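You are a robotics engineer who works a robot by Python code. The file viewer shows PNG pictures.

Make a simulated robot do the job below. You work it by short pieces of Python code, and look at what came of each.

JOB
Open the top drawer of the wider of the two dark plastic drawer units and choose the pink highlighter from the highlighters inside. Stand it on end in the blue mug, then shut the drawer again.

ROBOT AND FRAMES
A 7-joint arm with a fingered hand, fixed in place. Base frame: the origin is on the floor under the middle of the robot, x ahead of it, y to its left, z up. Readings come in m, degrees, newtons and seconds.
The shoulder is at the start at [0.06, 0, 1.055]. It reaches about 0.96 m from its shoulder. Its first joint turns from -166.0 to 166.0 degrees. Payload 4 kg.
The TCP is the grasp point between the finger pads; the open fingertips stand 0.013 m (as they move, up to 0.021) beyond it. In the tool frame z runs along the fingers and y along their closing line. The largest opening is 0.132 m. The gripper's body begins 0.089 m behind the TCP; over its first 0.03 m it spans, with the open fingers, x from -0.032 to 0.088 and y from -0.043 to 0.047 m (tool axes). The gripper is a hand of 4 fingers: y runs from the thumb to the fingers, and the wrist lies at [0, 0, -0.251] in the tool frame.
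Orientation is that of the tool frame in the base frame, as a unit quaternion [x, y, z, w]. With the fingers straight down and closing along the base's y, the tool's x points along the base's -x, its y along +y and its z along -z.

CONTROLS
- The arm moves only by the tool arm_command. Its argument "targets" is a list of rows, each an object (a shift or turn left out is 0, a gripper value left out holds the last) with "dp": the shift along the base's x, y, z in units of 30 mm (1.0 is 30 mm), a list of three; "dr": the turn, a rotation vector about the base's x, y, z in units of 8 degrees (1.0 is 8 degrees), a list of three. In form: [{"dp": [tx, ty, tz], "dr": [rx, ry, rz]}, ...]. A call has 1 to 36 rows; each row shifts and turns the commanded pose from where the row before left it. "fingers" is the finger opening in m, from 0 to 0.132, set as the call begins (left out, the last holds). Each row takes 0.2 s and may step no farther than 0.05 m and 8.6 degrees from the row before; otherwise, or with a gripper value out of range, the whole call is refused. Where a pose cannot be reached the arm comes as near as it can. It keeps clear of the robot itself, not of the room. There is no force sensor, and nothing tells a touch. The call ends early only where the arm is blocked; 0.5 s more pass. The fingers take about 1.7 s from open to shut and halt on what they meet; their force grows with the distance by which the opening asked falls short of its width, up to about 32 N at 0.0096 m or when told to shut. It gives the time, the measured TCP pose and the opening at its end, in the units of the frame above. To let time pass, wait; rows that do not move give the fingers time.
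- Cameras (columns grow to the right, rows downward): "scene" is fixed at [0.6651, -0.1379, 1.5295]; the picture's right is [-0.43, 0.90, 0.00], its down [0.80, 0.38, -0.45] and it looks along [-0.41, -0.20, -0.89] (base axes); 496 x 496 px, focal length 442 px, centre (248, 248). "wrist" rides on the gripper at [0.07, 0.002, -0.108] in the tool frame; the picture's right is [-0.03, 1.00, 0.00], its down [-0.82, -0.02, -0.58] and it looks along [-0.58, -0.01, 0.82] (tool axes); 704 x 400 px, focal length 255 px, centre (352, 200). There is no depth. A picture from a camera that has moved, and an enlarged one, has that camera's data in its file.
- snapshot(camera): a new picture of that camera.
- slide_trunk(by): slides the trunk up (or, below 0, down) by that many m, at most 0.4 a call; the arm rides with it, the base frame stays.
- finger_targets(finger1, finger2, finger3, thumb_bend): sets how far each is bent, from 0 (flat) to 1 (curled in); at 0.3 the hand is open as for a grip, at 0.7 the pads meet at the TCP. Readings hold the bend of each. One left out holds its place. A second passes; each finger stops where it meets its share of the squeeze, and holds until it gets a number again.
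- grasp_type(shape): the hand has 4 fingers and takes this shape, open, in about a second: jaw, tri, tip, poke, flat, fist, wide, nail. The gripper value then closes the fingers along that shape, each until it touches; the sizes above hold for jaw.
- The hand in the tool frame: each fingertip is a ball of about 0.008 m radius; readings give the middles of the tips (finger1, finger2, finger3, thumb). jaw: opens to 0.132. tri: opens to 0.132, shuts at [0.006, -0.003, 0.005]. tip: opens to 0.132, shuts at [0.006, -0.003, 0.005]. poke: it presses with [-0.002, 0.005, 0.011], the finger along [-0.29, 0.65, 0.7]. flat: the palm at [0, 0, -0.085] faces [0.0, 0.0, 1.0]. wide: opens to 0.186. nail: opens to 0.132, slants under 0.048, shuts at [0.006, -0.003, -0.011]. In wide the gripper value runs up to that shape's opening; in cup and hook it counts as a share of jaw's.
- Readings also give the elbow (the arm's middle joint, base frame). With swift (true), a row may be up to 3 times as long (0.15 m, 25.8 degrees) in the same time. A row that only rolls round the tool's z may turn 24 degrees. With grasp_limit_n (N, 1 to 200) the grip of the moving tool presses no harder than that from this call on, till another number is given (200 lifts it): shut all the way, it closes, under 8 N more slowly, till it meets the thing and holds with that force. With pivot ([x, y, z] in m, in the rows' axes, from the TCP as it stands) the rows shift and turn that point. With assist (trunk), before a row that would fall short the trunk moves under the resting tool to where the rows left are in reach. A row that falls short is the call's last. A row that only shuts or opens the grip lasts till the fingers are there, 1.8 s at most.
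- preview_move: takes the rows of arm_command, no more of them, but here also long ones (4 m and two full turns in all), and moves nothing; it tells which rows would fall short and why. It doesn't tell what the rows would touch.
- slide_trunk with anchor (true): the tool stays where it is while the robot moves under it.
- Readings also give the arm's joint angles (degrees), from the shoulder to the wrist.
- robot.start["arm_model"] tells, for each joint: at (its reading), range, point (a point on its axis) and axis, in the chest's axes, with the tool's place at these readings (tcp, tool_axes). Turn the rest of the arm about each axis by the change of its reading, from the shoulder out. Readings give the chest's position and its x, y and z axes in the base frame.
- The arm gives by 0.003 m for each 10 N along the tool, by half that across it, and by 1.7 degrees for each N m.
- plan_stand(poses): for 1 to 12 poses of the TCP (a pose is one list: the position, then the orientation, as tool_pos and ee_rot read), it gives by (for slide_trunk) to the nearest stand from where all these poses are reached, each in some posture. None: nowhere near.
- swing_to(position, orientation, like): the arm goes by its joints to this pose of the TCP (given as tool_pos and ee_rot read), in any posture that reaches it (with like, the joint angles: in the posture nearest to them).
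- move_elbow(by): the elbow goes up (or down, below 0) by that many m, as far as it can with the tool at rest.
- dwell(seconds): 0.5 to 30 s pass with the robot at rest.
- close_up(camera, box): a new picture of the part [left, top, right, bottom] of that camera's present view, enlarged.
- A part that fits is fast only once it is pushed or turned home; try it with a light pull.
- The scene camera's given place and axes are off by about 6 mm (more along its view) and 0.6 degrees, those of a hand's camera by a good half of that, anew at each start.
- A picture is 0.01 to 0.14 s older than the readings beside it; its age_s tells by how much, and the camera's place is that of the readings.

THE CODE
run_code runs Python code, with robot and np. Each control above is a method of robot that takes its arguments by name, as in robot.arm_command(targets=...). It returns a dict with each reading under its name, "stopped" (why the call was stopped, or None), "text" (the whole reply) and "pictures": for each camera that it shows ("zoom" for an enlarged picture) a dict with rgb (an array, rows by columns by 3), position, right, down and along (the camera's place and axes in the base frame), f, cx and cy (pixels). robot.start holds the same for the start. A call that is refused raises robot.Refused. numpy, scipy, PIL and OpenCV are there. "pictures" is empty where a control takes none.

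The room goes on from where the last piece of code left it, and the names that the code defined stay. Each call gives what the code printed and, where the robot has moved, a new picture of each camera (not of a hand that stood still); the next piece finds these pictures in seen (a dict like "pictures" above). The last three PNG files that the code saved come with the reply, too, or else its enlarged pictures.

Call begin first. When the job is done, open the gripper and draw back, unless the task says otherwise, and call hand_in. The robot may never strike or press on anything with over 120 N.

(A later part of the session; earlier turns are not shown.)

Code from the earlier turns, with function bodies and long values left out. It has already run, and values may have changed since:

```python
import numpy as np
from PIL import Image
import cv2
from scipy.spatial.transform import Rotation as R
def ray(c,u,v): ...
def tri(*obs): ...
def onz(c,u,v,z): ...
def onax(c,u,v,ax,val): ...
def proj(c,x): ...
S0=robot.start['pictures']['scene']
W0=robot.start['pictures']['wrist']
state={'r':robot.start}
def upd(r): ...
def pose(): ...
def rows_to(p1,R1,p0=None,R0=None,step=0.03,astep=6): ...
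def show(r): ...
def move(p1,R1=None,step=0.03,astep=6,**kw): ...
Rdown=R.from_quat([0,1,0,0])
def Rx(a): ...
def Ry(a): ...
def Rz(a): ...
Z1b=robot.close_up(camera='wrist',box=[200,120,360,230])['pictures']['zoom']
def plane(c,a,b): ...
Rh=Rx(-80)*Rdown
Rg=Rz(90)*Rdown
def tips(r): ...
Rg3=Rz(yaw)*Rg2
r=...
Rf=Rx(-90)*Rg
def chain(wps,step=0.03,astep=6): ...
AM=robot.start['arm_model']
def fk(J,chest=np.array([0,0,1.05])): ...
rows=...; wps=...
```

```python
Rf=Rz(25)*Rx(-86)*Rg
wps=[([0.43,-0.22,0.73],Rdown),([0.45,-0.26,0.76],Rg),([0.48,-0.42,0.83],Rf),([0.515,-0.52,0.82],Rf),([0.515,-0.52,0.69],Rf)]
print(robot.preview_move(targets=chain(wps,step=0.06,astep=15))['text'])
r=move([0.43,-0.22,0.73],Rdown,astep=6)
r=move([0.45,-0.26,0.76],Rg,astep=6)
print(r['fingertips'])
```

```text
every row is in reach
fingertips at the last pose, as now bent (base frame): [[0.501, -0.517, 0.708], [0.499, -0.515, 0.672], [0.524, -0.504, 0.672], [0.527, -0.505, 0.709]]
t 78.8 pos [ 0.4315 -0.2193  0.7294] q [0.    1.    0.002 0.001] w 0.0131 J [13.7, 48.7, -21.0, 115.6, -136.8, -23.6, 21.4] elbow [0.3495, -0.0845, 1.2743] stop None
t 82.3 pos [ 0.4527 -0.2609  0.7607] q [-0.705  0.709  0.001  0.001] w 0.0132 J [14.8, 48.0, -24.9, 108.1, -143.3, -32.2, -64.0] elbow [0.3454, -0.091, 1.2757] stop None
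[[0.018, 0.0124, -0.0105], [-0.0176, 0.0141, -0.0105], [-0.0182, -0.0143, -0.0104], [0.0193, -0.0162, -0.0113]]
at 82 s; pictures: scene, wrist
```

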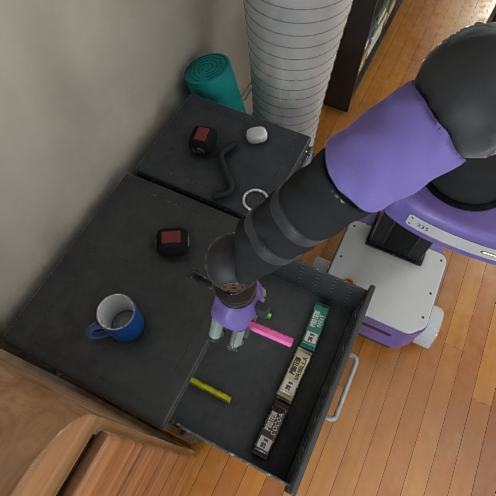

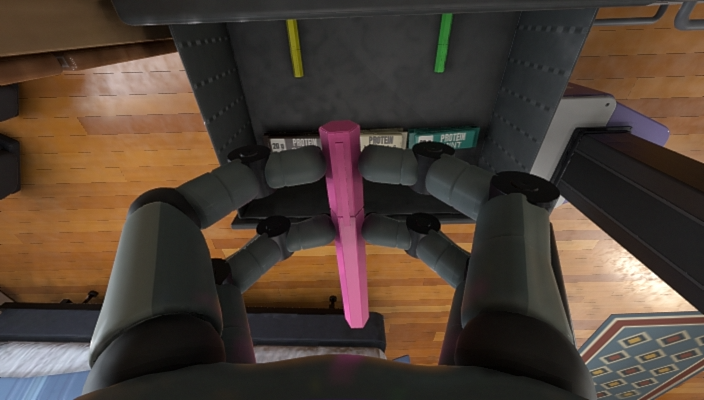

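```python
if state['r']['grip_width']>0.01 and not state['r']['stopped']:
    r=move([0.48,-0.42,0.83],Rf,astep=4);print(r['fingertips'])
```

```text
t 87.3 pos [ 0.4774 -0.4194  0.8275] q [ 0.618 -0.393  0.575  0.365] w 0.0131 J [-2.5, 75.4, -36.6, 119.3, -135.1, 65.1, -58.4] elbow [0.4258, -0.0072, 1.1157] stop None
[[0.0182, 0.0115, -0.011], [-0.0176, 0.0141, -0.0105], [-0.0182, -0.0143, -0.0104], [0.0193, -0.0162, -0.0113]]
at 87 s; pictures: scene, wrist
```

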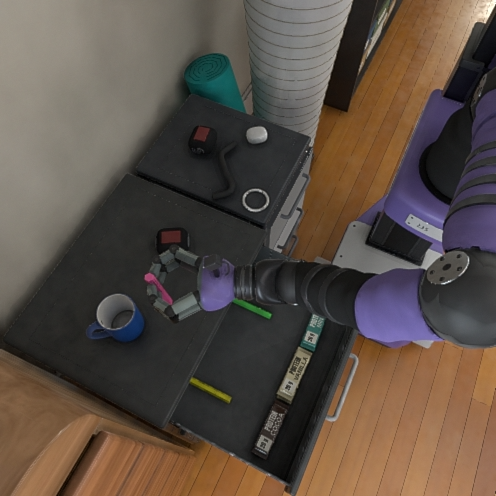

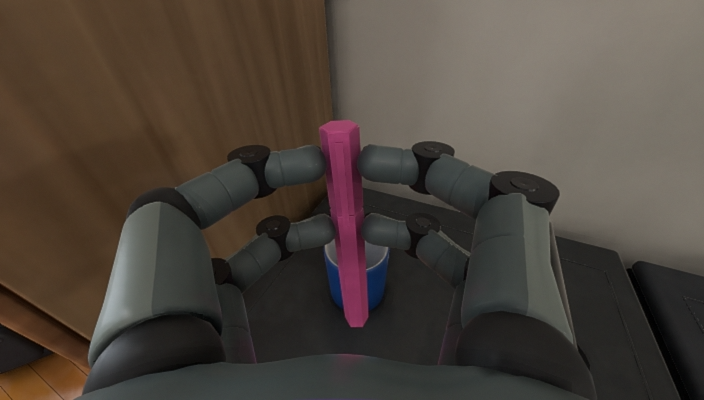

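```python
Z21=robot.close_up(camera='wrist',box=[250,200,460,340])['pictures']['zoom']
SZ2=robot.close_up(camera='scene',box=[75,250,195,370])['pictures']['zoom']
from scipy.optimize import least_squares
obs=[(Z1b,(189,169)),(Z1b,(184,185)),(Z1b,(192,222)),(Z1b,(222,284)),(Z1b,(250,315)),(Z1b,(267,319)),(Z1b,(271,295)),(Z1b,(255,244)),(Z1b,(225,194)),
(W0,(297,229)),(W0,(335,229)),(W0,(316,215)),(W0,(316,243))]
def res(p):
    return [np.linalg.norm(onz(c,*uv,p[2])[:2]-p[:2])-p[3] for c,uv in obs]
s=least_squares(res,[0.515,-0.511,0.667,0.04]);print(s.x,s.fun)
th=np.linspace(0,2*np.pi,60)
im=Z21['rgb'].copy()
for t in th:
    u=proj(Z21,[s.x[0]+s.x[3]*np.cos(t),s.x[1]+s.x[3]*np.sin(t),s.x[2]]);cv2.circle(im,(int(u[0]),int(u[1])),1,(0,255,0),-1)
Image.fromarray(im).save('a.png');Image.fromarray(SZ2['rgb']).save('b.png')
```

```text
[ 0.5155 -0.5126  0.671   0.0393] [-0.0016 -0.0018 -0.0006  0.0026  0.0009  0.     -0.0002  0.0007 -0.0003
  0.0016 -0.0007  0.0022 -0.0028]
at 87 s; pictures: a.png, b.png
```

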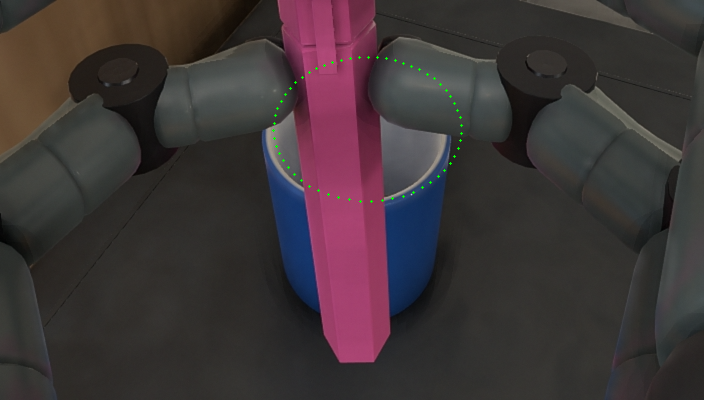

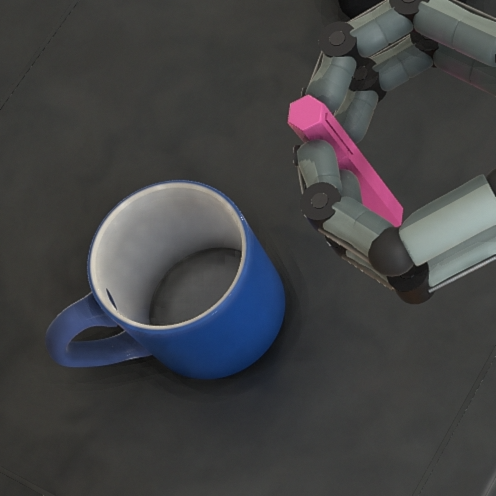

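```python
mug=np.array([0.5155,-0.512])
pen_tip=np.array([-0.105,0.003,-0.0105]);pen_mid=np.array([-0.05,0.001,-0.0105])
off=Rf.apply(pen_mid);print(off,Rf.apply(pen_tip))
tgt=np.array([mug[0]-off[0],mug[1]-off[1],0.80])
r=move([tgt[0],tgt[1],0.82],Rf,step=0.015)
r=move(tgt,Rf,step=0.01)
Z22=robot.close_up(camera='wrist',box=[200,190,510,380])['pictures']['zoom']
SZ3=robot.close_up(camera='scene',box=[55,240,195,380])['pictures']['zoom']
```

```text
[-0.0068  0.0122 -0.0491] [-0.0102  0.0149 -0.104 ]
t 89.3 pos [ 0.5237 -0.521   0.819 ] q [ 0.618 -0.393  0.575  0.365] w 0.0131 J [8.2, 80.2, -40.6, 99.5, -140.2, 55.2, -62.2] elbow [0.4231, -0.079, 1.0893] stop None
t 90.3 pos [ 0.5206 -0.5258  0.802 ] q [ 0.613 -0.394  0.576  0.37 ] w 0.0131 J [9.0, 82.8, -40.1, 97.1, -138.1, 55.6, -62.8] elbow [0.4221, -0.0809, 1.0745] stop None
at 90 s; pictures: scene, wrist, 150_zoom.png, 151_zoom.png
```

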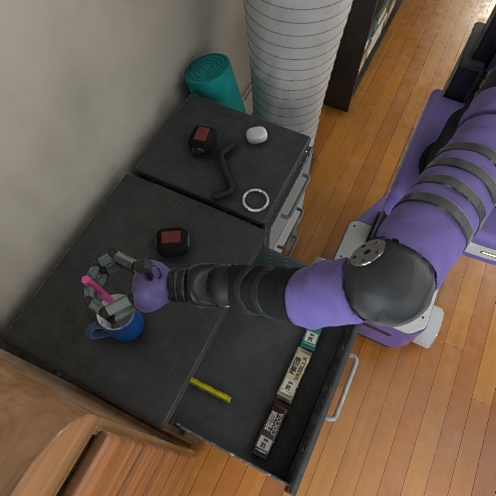

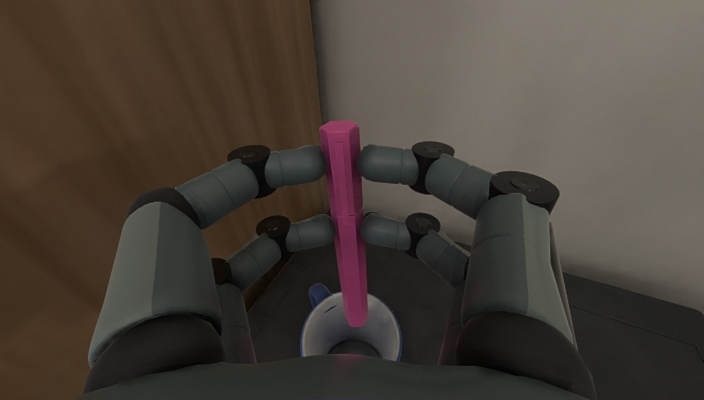

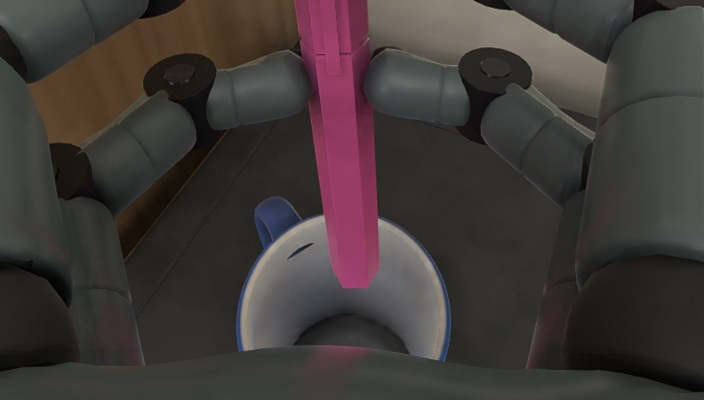

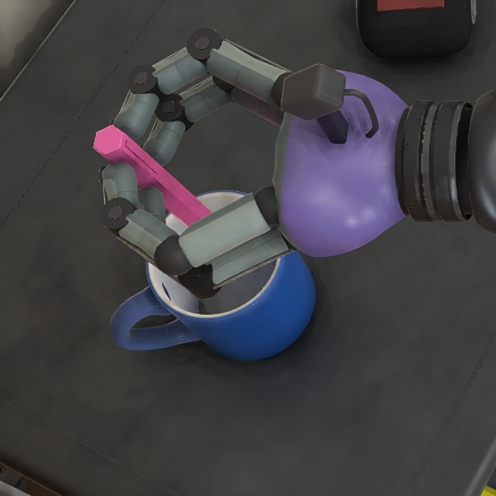

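```python
obs=[(Z22,(236,325)),(Z22,(451,322)),(Z22,(258,256)),(Z22,(300,221)),(Z22,(405,232)),(Z22,(438,270)),
(Z21,(263,138)),(Z21,(451,138)),(Z21,(280,179)),(Z21,(304,196)),(Z21,(390,203)),(Z21,(430,181))]
s=least_squares(res,[0.515,-0.511,0.667,0.04]);print(s.x,s.fun)
p,Q=pose();print('tip',p+Q.apply(pen_tip),proj(Z22,p+Q.apply(pen_tip)))
r=move([tgt[0],tgt[1],0.735],Rf,step=0.008)
Z23=robot.close_up(camera='wrist',box=[170,150,540,380])['pictures']['zoom']
SZ4=robot.close_up(camera='scene',box=[55,240,195,380])['pictures']['zoom']
```

```text
[ 0.5187 -0.5115  0.6674  0.0401] [-0.001   0.0012 -0.0006 -0.0003  0.0002  0.0009  0.0007 -0.0013  0.001
  0.0005 -0.0005 -0.0008]
tip [ 0.5108 -0.5115  0.6979] [358.8775 276.6074]
t 92.5 pos [ 0.5241 -0.5252  0.7334] q [ 0.618 -0.393  0.575  0.365] w 0.0131 J [11.0, 91.7, -37.9, 88.6, -133.7, 56.5, -64.3] elbow [0.4175, -0.0924, 1.013] stop None
at 92 s; pictures: scene, wrist, 154_zoom.png, 155_zoom.png
```

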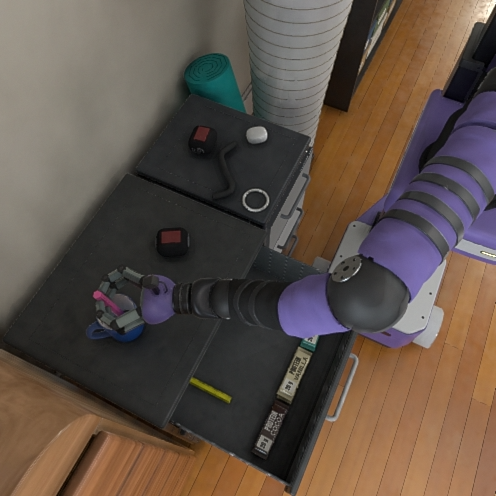

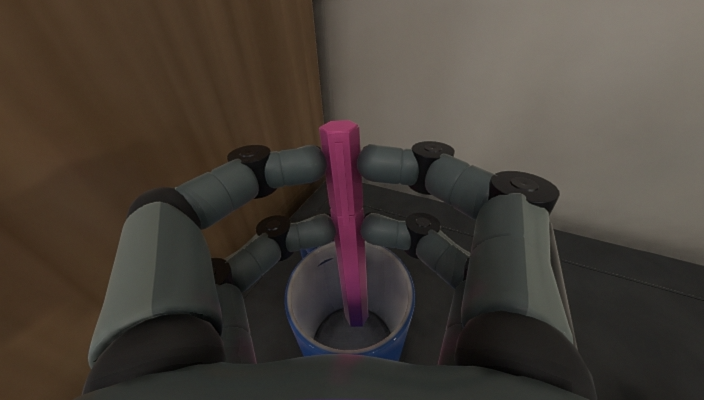

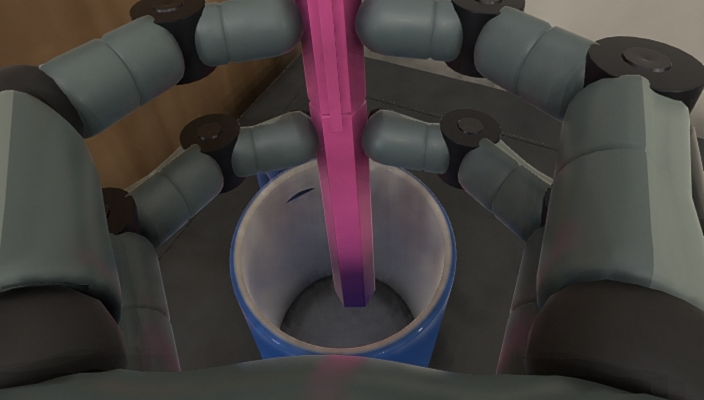

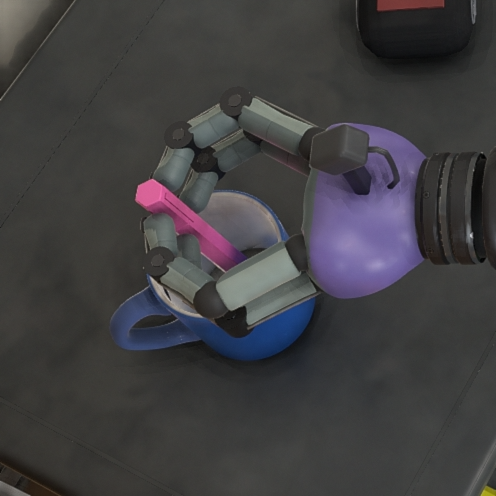

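```python
obs+=[(Z23,(230,260)),(Z23,(456,258)),(Z23,(255,322)),(Z23,(425,325)),(Z23,(262,190)),(Z23,(425,188))]
s=least_squares(res,[0.515,-0.511,0.667,0.04]);print(s.x,s.fun)
zr=s.x[2]
r=upd(robot.arm_command(targets=[{'dp':[0,0,(max(zr,0.666)+0.042-0.7334)/5/0.03]}]*5));show(r)
Z24=robot.close_up(camera='wrist',box=[170,110,540,370])['pictures']['zoom']
SZ5=robot.close_up(camera='scene',box=[55,240,195,380])['pictures']['zoom']
```

```text
[ 0.5193 -0.5129  0.665   0.0402] [-0.0004  0.0014 -0.0004 -0.0004  0.      0.0009  0.0011 -0.0012  0.0011
  0.0005 -0.0007 -0.001  -0.      0.0006 -0.0006 -0.0002 -0.0006 -0.0002]
t 93.7 pos [ 0.5235 -0.5248  0.7079] q [ 0.618 -0.392  0.575  0.366] w 0.0131 J [11.5, 94.9, -37.2, 85.1, -131.5, 56.7, -65.6] elbow [0.4136, -0.0966, 0.9922] stop None
at 94 s; pictures: scene, wrist, 158_zoom.png, 159_zoom.png
```

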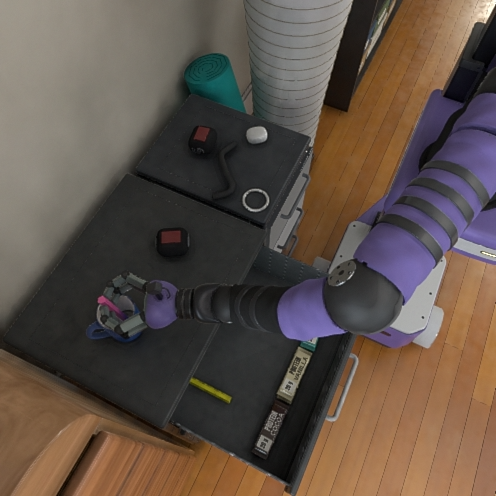

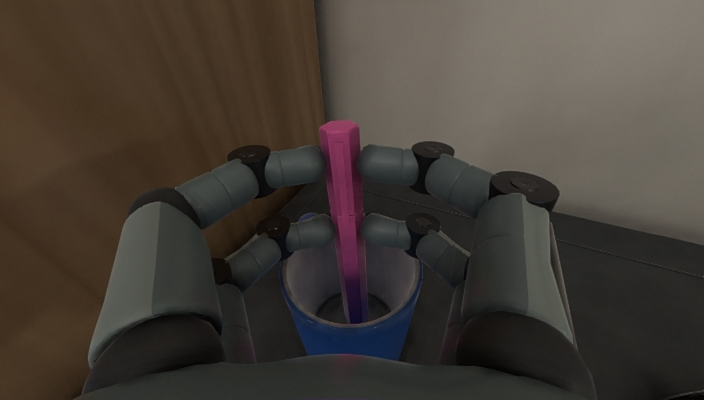

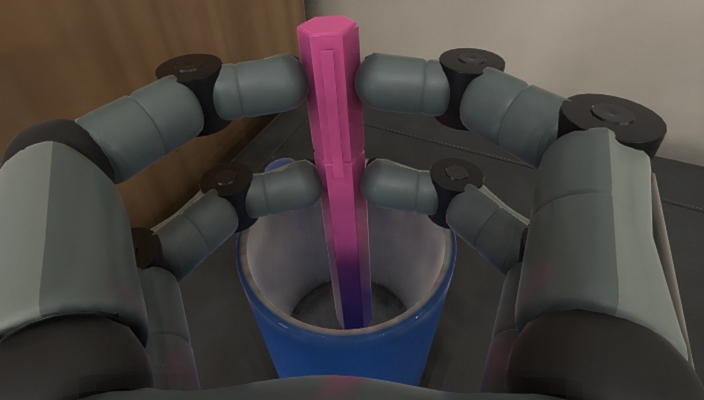

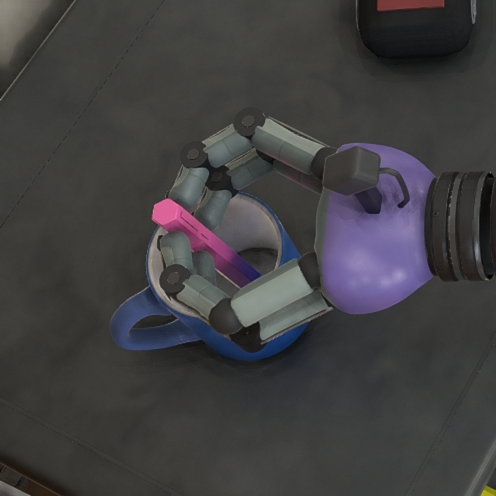

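```python
r=upd(robot.arm_command(targets=[{'dp':[0,0,-0.003/0.03]}]));show(r)
r=upd(robot.arm_command(targets=[{'dp':[0,0,0]}]*6,fingers=0.021));show(r);print(r['fingertips'])
r=upd(robot.dwell(seconds=1))
Z25=robot.close_up(camera='wrist',box=[170,110,540,370])['pictures']['zoom']
SZ6=robot.close_up(camera='scene',box=[55,240,195,380])['pictures']['zoom']
```

```text
t 94.4 pos [ 0.5241 -0.5242  0.7075] q [ 0.617 -0.393  0.575  0.366] w 0.0131 J [11.7, 95.3, -37.1, 84.5, -131.3, 56.6, -65.9] elbow [0.4118, -0.0959, 0.9871] stop None
t 96.3 pos [ 0.5242 -0.5241  0.7076] q [ 0.617 -0.393  0.575  0.366] w 0.0203 J [11.7, 95.3, -37.1, 84.5, -131.3, 56.6, -65.9] elbow [0.4118, -0.0959, 0.9871] stop None
[[0.0177, 0.0182, -0.0114], [-0.0179, 0.0182, -0.0114], [-0.0176, -0.0178, -0.0105], [0.019, -0.018, -0.011]]
at 97 s; pictures: scene, wrist, 164_zoom.png, 165_zoom.png
```

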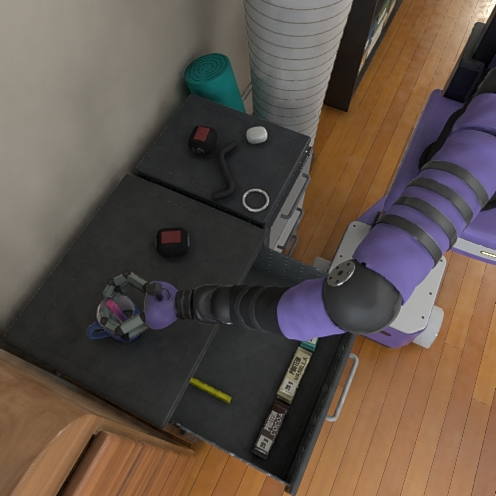

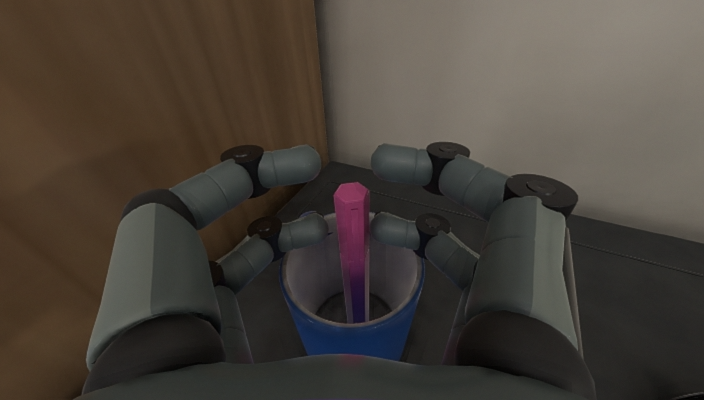

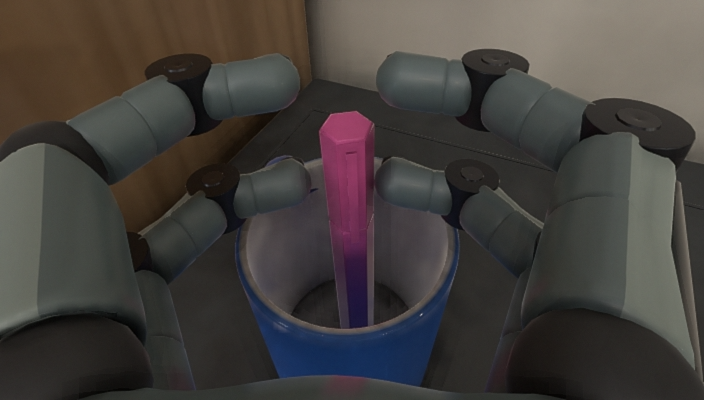

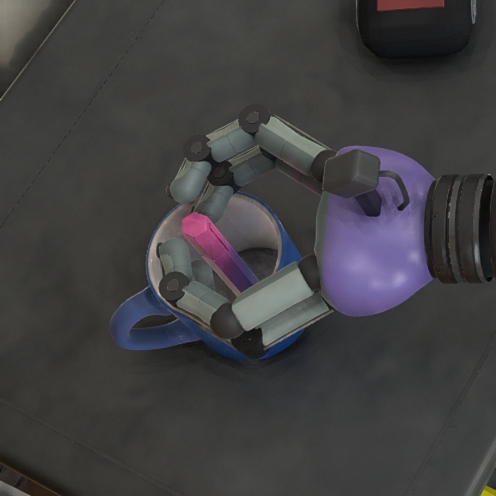

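```python
r=upd(robot.arm_command(targets=[{'dp':[0,0,0]}]*4,fingers=0.045));show(r)
r=upd(robot.arm_command(targets=[{'dp':[0,0,0.01/0.03]}]*9));show(r)
r=move([0.47,-0.41,0.82],Rf,step=0.02)
Z26=robot.close_up(camera='wrist',box=[230,150,480,340])['pictures']['zoom']
SZ7=robot.close_up(camera='scene',box=[55,240,195,380])['pictures']['zoom']
```

```text
t 98.7 pos [ 0.5242 -0.5241  0.7076] q [ 0.617 -0.393  0.575  0.366] w 0.0431 J [11.7, 95.3, -37.1, 84.5, -131.3, 56.6, -65.9] elbow [0.4118, -0.0959, 0.9871] stop None
t 101.0 pos [ 0.5248 -0.5247  0.7956] q [ 0.617 -0.393  0.575  0.366] w 0.0431 J [8.9, 83.7, -40.2, 96.1, -138.2, 55.0, -62.6] elbow [0.4237, -0.082, 1.0674] stop None
t 102.9 pos [ 0.4695 -0.4082  0.8219] q [ 0.619 -0.392  0.575  0.364] w 0.0431 J [-3.6, 77.6, -35.7, 120.1, -133.4, 66.3, -56.8] elbow [0.4301, 0.0009, 1.11] stop None
at 103 s; pictures: scene, wrist, 170_zoom.png, 171_zoom.png
```

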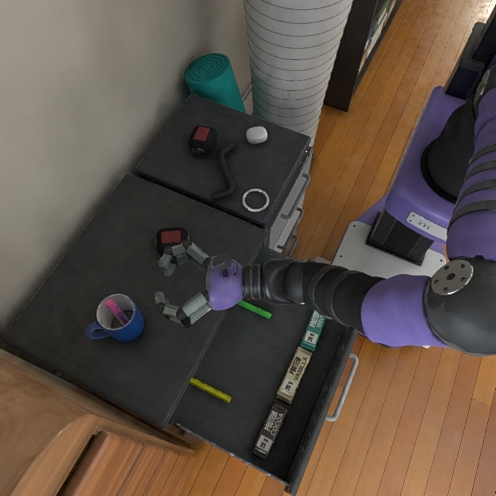

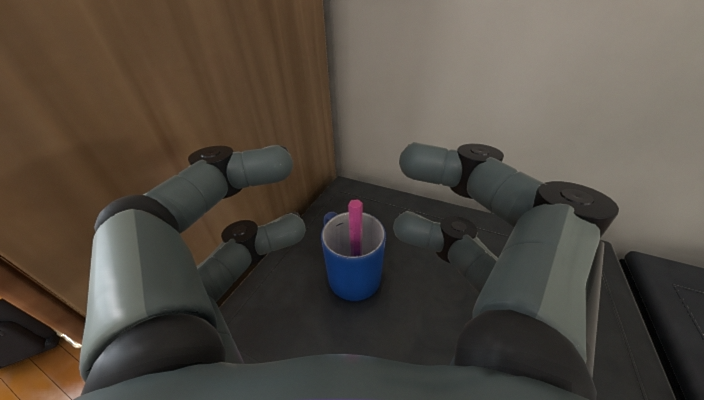

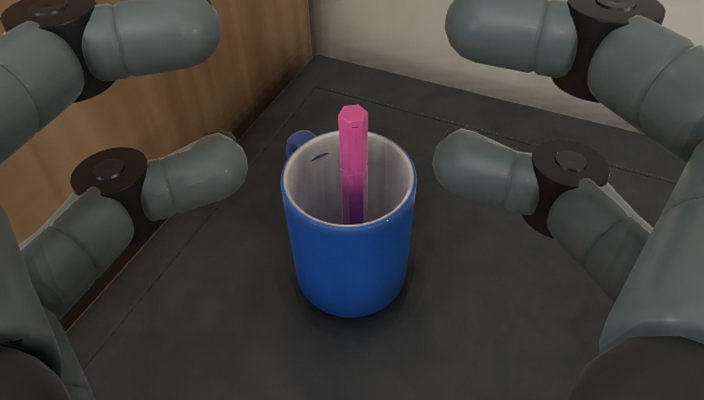

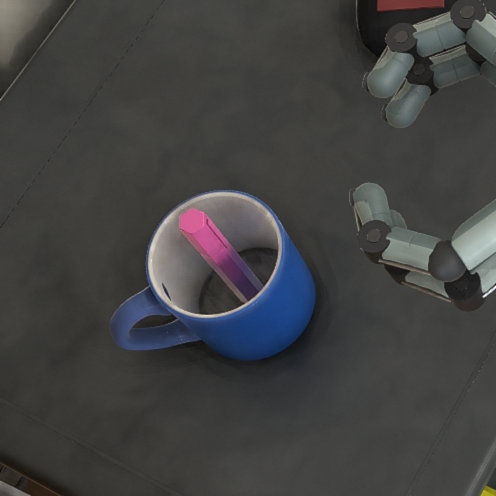

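```python
wps=[([0.43,-0.22,0.76],Rx(-60)*Rdown),([0.414,0.035,0.68],Rx(-60)*Rdown),([0.414,0.035,0.511],Rh)]
print(robot.preview_move(targets=chain(wps,step=0.06,astep=15))['text'])
r=move(*wps[0])
r=upd(robot.grasp_type(shape='jaw'))
r=move(*wps[1],fingers=0.04,grasp_limit_n=20)
Z27=robot.close_up(camera='scene',box=[150,230,400,496])['pictures']['zoom']
```

```text
every row is in reach
fingertips at the last pose, as now bent (base frame): [[0.396, 0.05, 0.484], [0.432, 0.05, 0.484], [0.432, 0.038, 0.543], [0.395, 0.039, 0.544]]
t 106.9 pos [ 0.428  -0.2202  0.7588] q [ 0.     0.867 -0.498 -0.001] w 0.0431 J [-4.0, 59.7, -4.9, 121.7, -89.2, 55.5, 1.1] elbow [0.3971, 0.0166, 1.2143] stop None
t 110.0 pos [0.4153 0.0359 0.6801] q [ 0.003  0.865 -0.502 -0.003] w 0.0346 J [-25.1, 73.8, 12.3, 100.9, -61.8, 73.3, 0.8] elbow [0.3874, 0.1624, 1.1252] stop None
at 110 s; pictures: scene, wrist, 177_zoom.png
```

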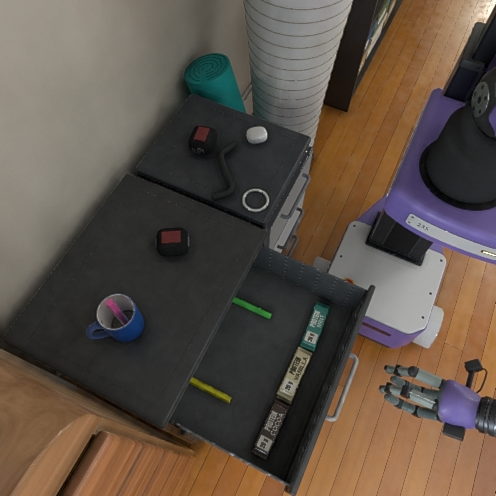

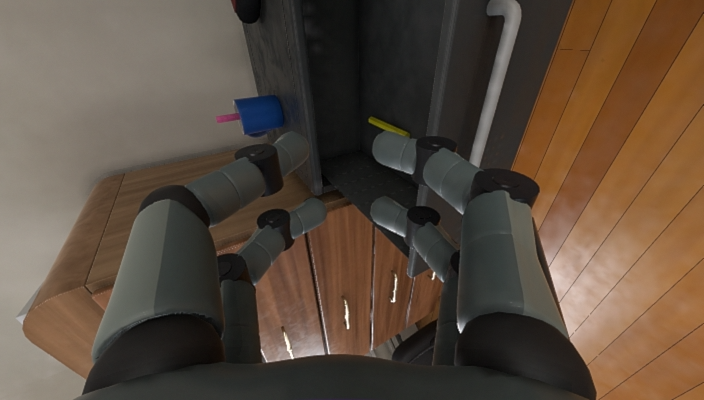

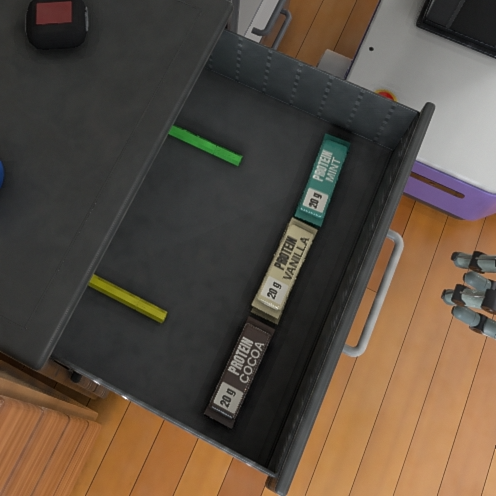

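```python
W28=seen['wrist']
r=move([0.414,0.025,0.506],Rh,step=0.02)
r=upd(robot.dwell(seconds=0.5));show(r);print(r['fingertips'])
print(robot.preview_move(targets=rows_to([0.414,-0.302,0.502],Rh,step=0.03))['text'])
```

```text
t 112.3 pos [0.4148 0.0249 0.5081] q [-0.001  0.769 -0.64   0.   ] w 0.0405 J [-33.7, 116.5, 6.8, 46.7, -59.6, 93.3, -11.4] elbow [0.3166, 0.1775, 0.8574] stop None
t 112.8 pos [0.4149 0.0249 0.5078] q [-0.001  0.765 -0.643 -0.001] w 0.0405 J [-33.9, 117.1, 6.7, 45.7, -59.6, 93.9, -11.6] elbow [0.3167, 0.1744, 0.8549] stop None
[[0.0184, 0.0278, 0.0058], [-0.0185, 0.0274, 0.005], [-0.0173, -0.0269, 0.0053], [0.0188, -0.0286, 0.0046]]
every row is in reach
fingertips at the last pose, as now bent (base frame): [[0.395, -0.303, 0.475], [0.431, -0.303, 0.474], [0.431, -0.312, 0.528], [0.394, -0.313, 0.529]]
at 113 s; pictures: scene, wrist
```

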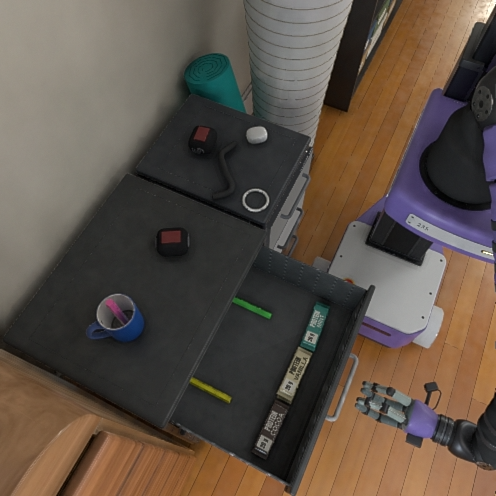

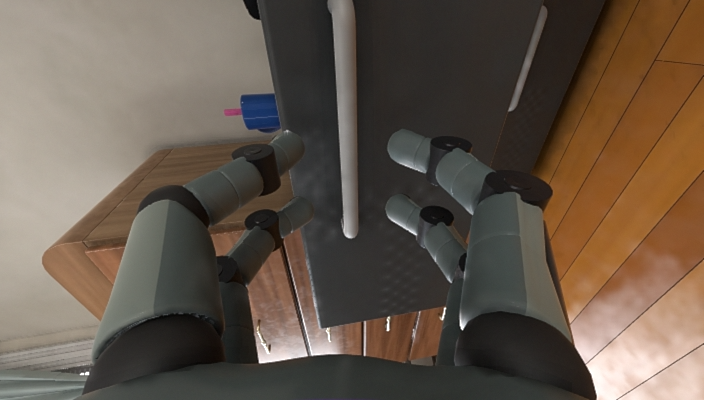

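```python
r=move([0.414,-0.018,0.5025],Rh,step=0.008)
r=upd(robot.arm_command(targets=[{'dp':[0,-0.003/0.03,0]}]*4+[{'dp':[0,-0.008/0.03,0]}]*30));show(r);print(r['fingertips'])
```

```text
t 114.2 pos [ 0.4133 -0.0193  0.5015] q [ 0.     0.765 -0.643  0.   ] w 0.0405 J [-30.5, 115.9, 3.8, 52.5, -60.8, 88.7, -8.4] elbow [0.3301, 0.1588, 0.8605] stop None
t 121.3 pos [ 0.4121 -0.2702  0.5034] q [ 0.     0.765 -0.644  0.   ] w 0.0406 J [-10.5, 114.4, -14.9, 69.3, -74.0, 66.0, 0.5] elbow [0.3795, 0.0473, 0.8666] stop None
[[0.0184, 0.0278, 0.0058], [-0.0185, 0.0274, 0.005], [-0.0173, -0.0269, 0.0053], [0.018, -0.0287, 0.0052]]
at 121 s; pictures: scene, wrist
```

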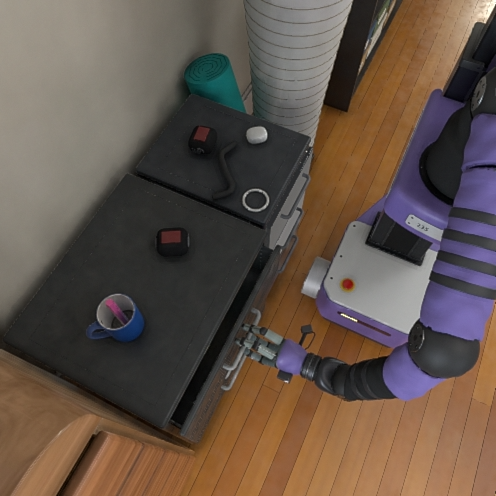

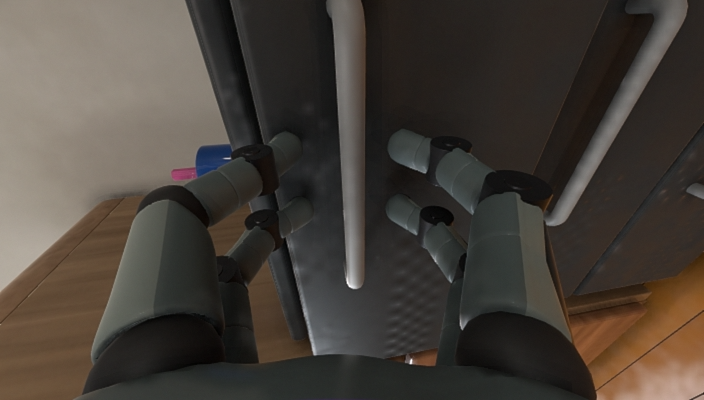

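```python
yc=state['r']['tool_pos'][1]
r=upd(robot.arm_command(targets=[{'dp':[0,-0.003/0.03,0]}]*8));yc-=0.024;print(yc,r['tool_pos'])
for i in range(6):
    r=upd(robot.arm_command(targets=[{'dp':[0,-0.002/0.03,0]},{'dp':[0,0,0]}]));yc-=0.002
    print(round(yc,4),r['tool_pos'],r['stopped'])
    if r['tool_pos'][1]-yc>0.0035 or r['stopped']: break
```

```text
-0.2942 [0.413, -0.2952, 0.5021]
-0.2962 [0.4134, -0.2961, 0.5013] None
-0.2982 [0.4129, -0.2965, 0.5027] None
-0.3002 [0.414, -0.3, 0.5018] None
-0.3022 [0.4144, -0.3005, 0.503] None
-0.3042 [0.4149, -0.2991, 0.5029] None
at 127 s; pictures: scene, wrist
```

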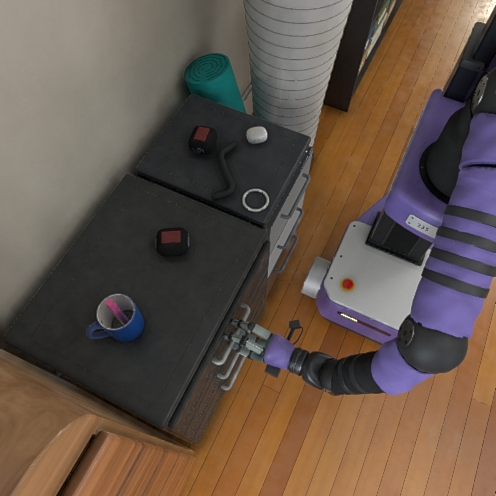

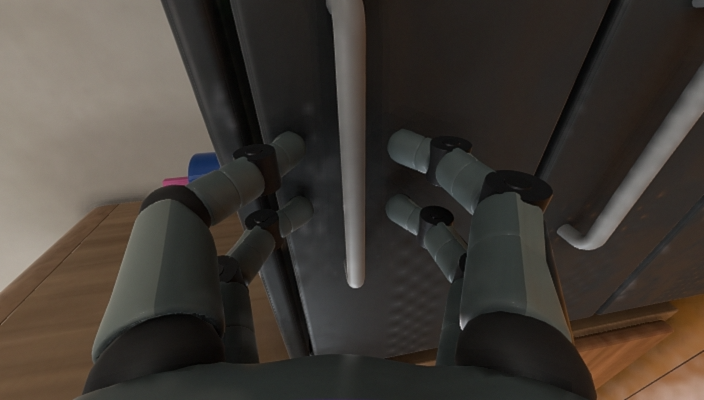

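```python
r=upd(robot.arm_command(targets=[{'dp':[0,0.008/0.03,0]}]*8));show(r)
r=move([0.36,-0.2,0.72],Rx(-45)*Rdown,step=0.02,fingers=0.132)
r=upd(robot.dwell(seconds=2));show(r)
Za=robot.close_up(camera='wrist',box=[200,20,560,225])['pictures']['zoom']
Sb=robot.snapshot(camera='scene')['pictures']['scene']
Zc=robot.close_up(camera='scene',box=[70,210,300,460])['pictures']['zoom']
d=np.abs(Sb['rgb'].astype(int)-S0['rgb'].astype(int)).clip(0,85).astype(np.uint8)*3
Image.fromarray(np.hstack([S0['rgb'],Sb['rgb'],d])).save('cmp.png')
Image.fromarray(Za['rgb']).save('za.png');Image.fromarray(Zc['rgb']).save('zc.png')
```

```text
t 129.0 pos [ 0.4144 -0.2424  0.5023] q [-0.001  0.767 -0.641  0.005] w 0.0402 J [-13.5, 113.8, -13.2, 69.7, -72.1, 67.1, 0.4] elbow [0.3725, 0.0697, 0.8724] stop None
t 131.8 pos [ 0.3604 -0.1984  0.7181] q [-0.001  0.924 -0.382 -0.002] w 0.1318 J [-11.5, 58.1, -15.7, 134.9, -104.6, 32.7, 20.6] elbow [0.3866, 0.0547, 1.219] stop None
t 133.8 pos [ 0.3604 -0.1986  0.7177] q [-0.001  0.924 -0.383 -0.003] w 0.1318 J [-11.5, 58.2, -15.7, 134.7, -104.4, 32.7, 20.5] elbow [0.3894, 0.0546, 1.2173] stop None
at 134 s; pictures: scene, wrist, cmp.png, za.png, zc.png
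```

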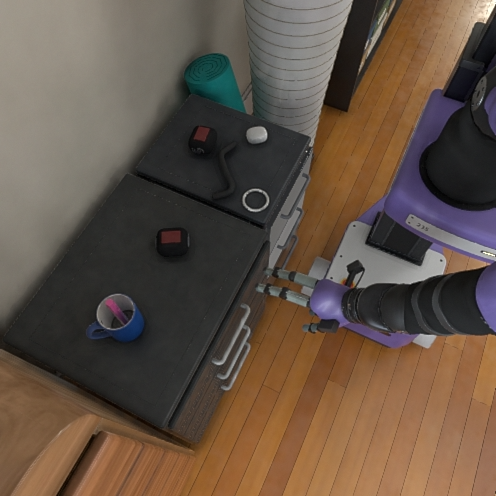

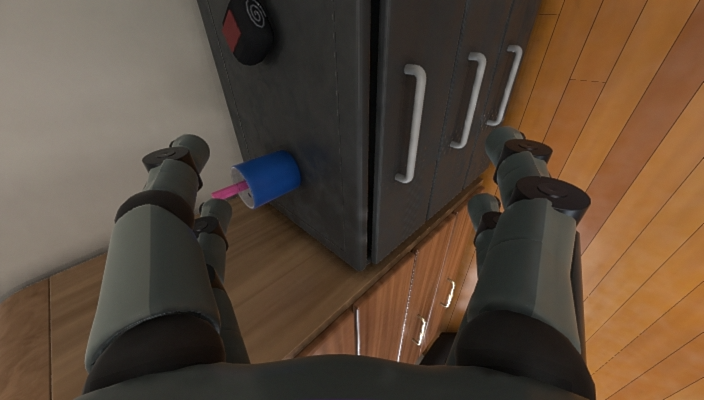

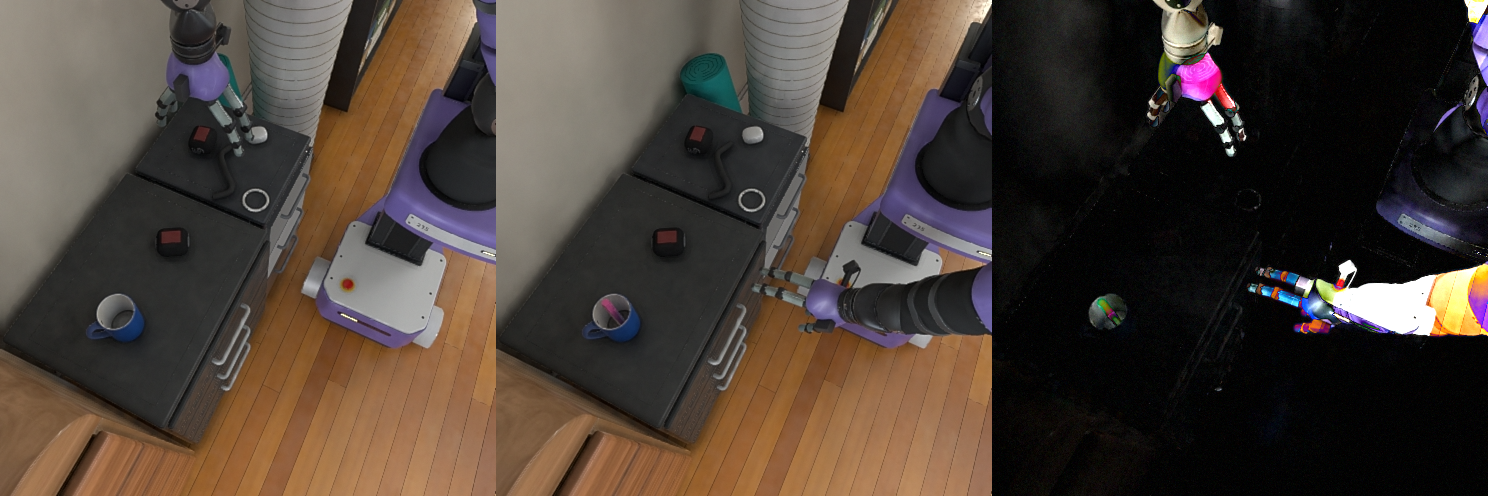

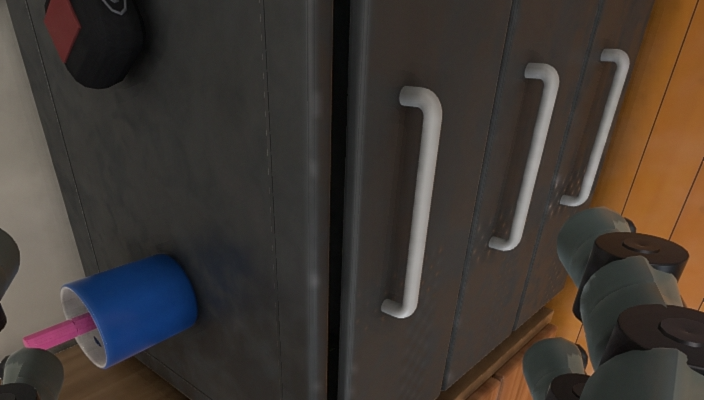

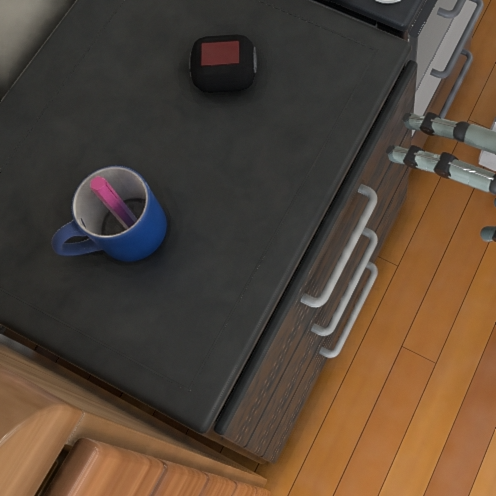

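Request:
hand_in()

```text
Handed in.
```

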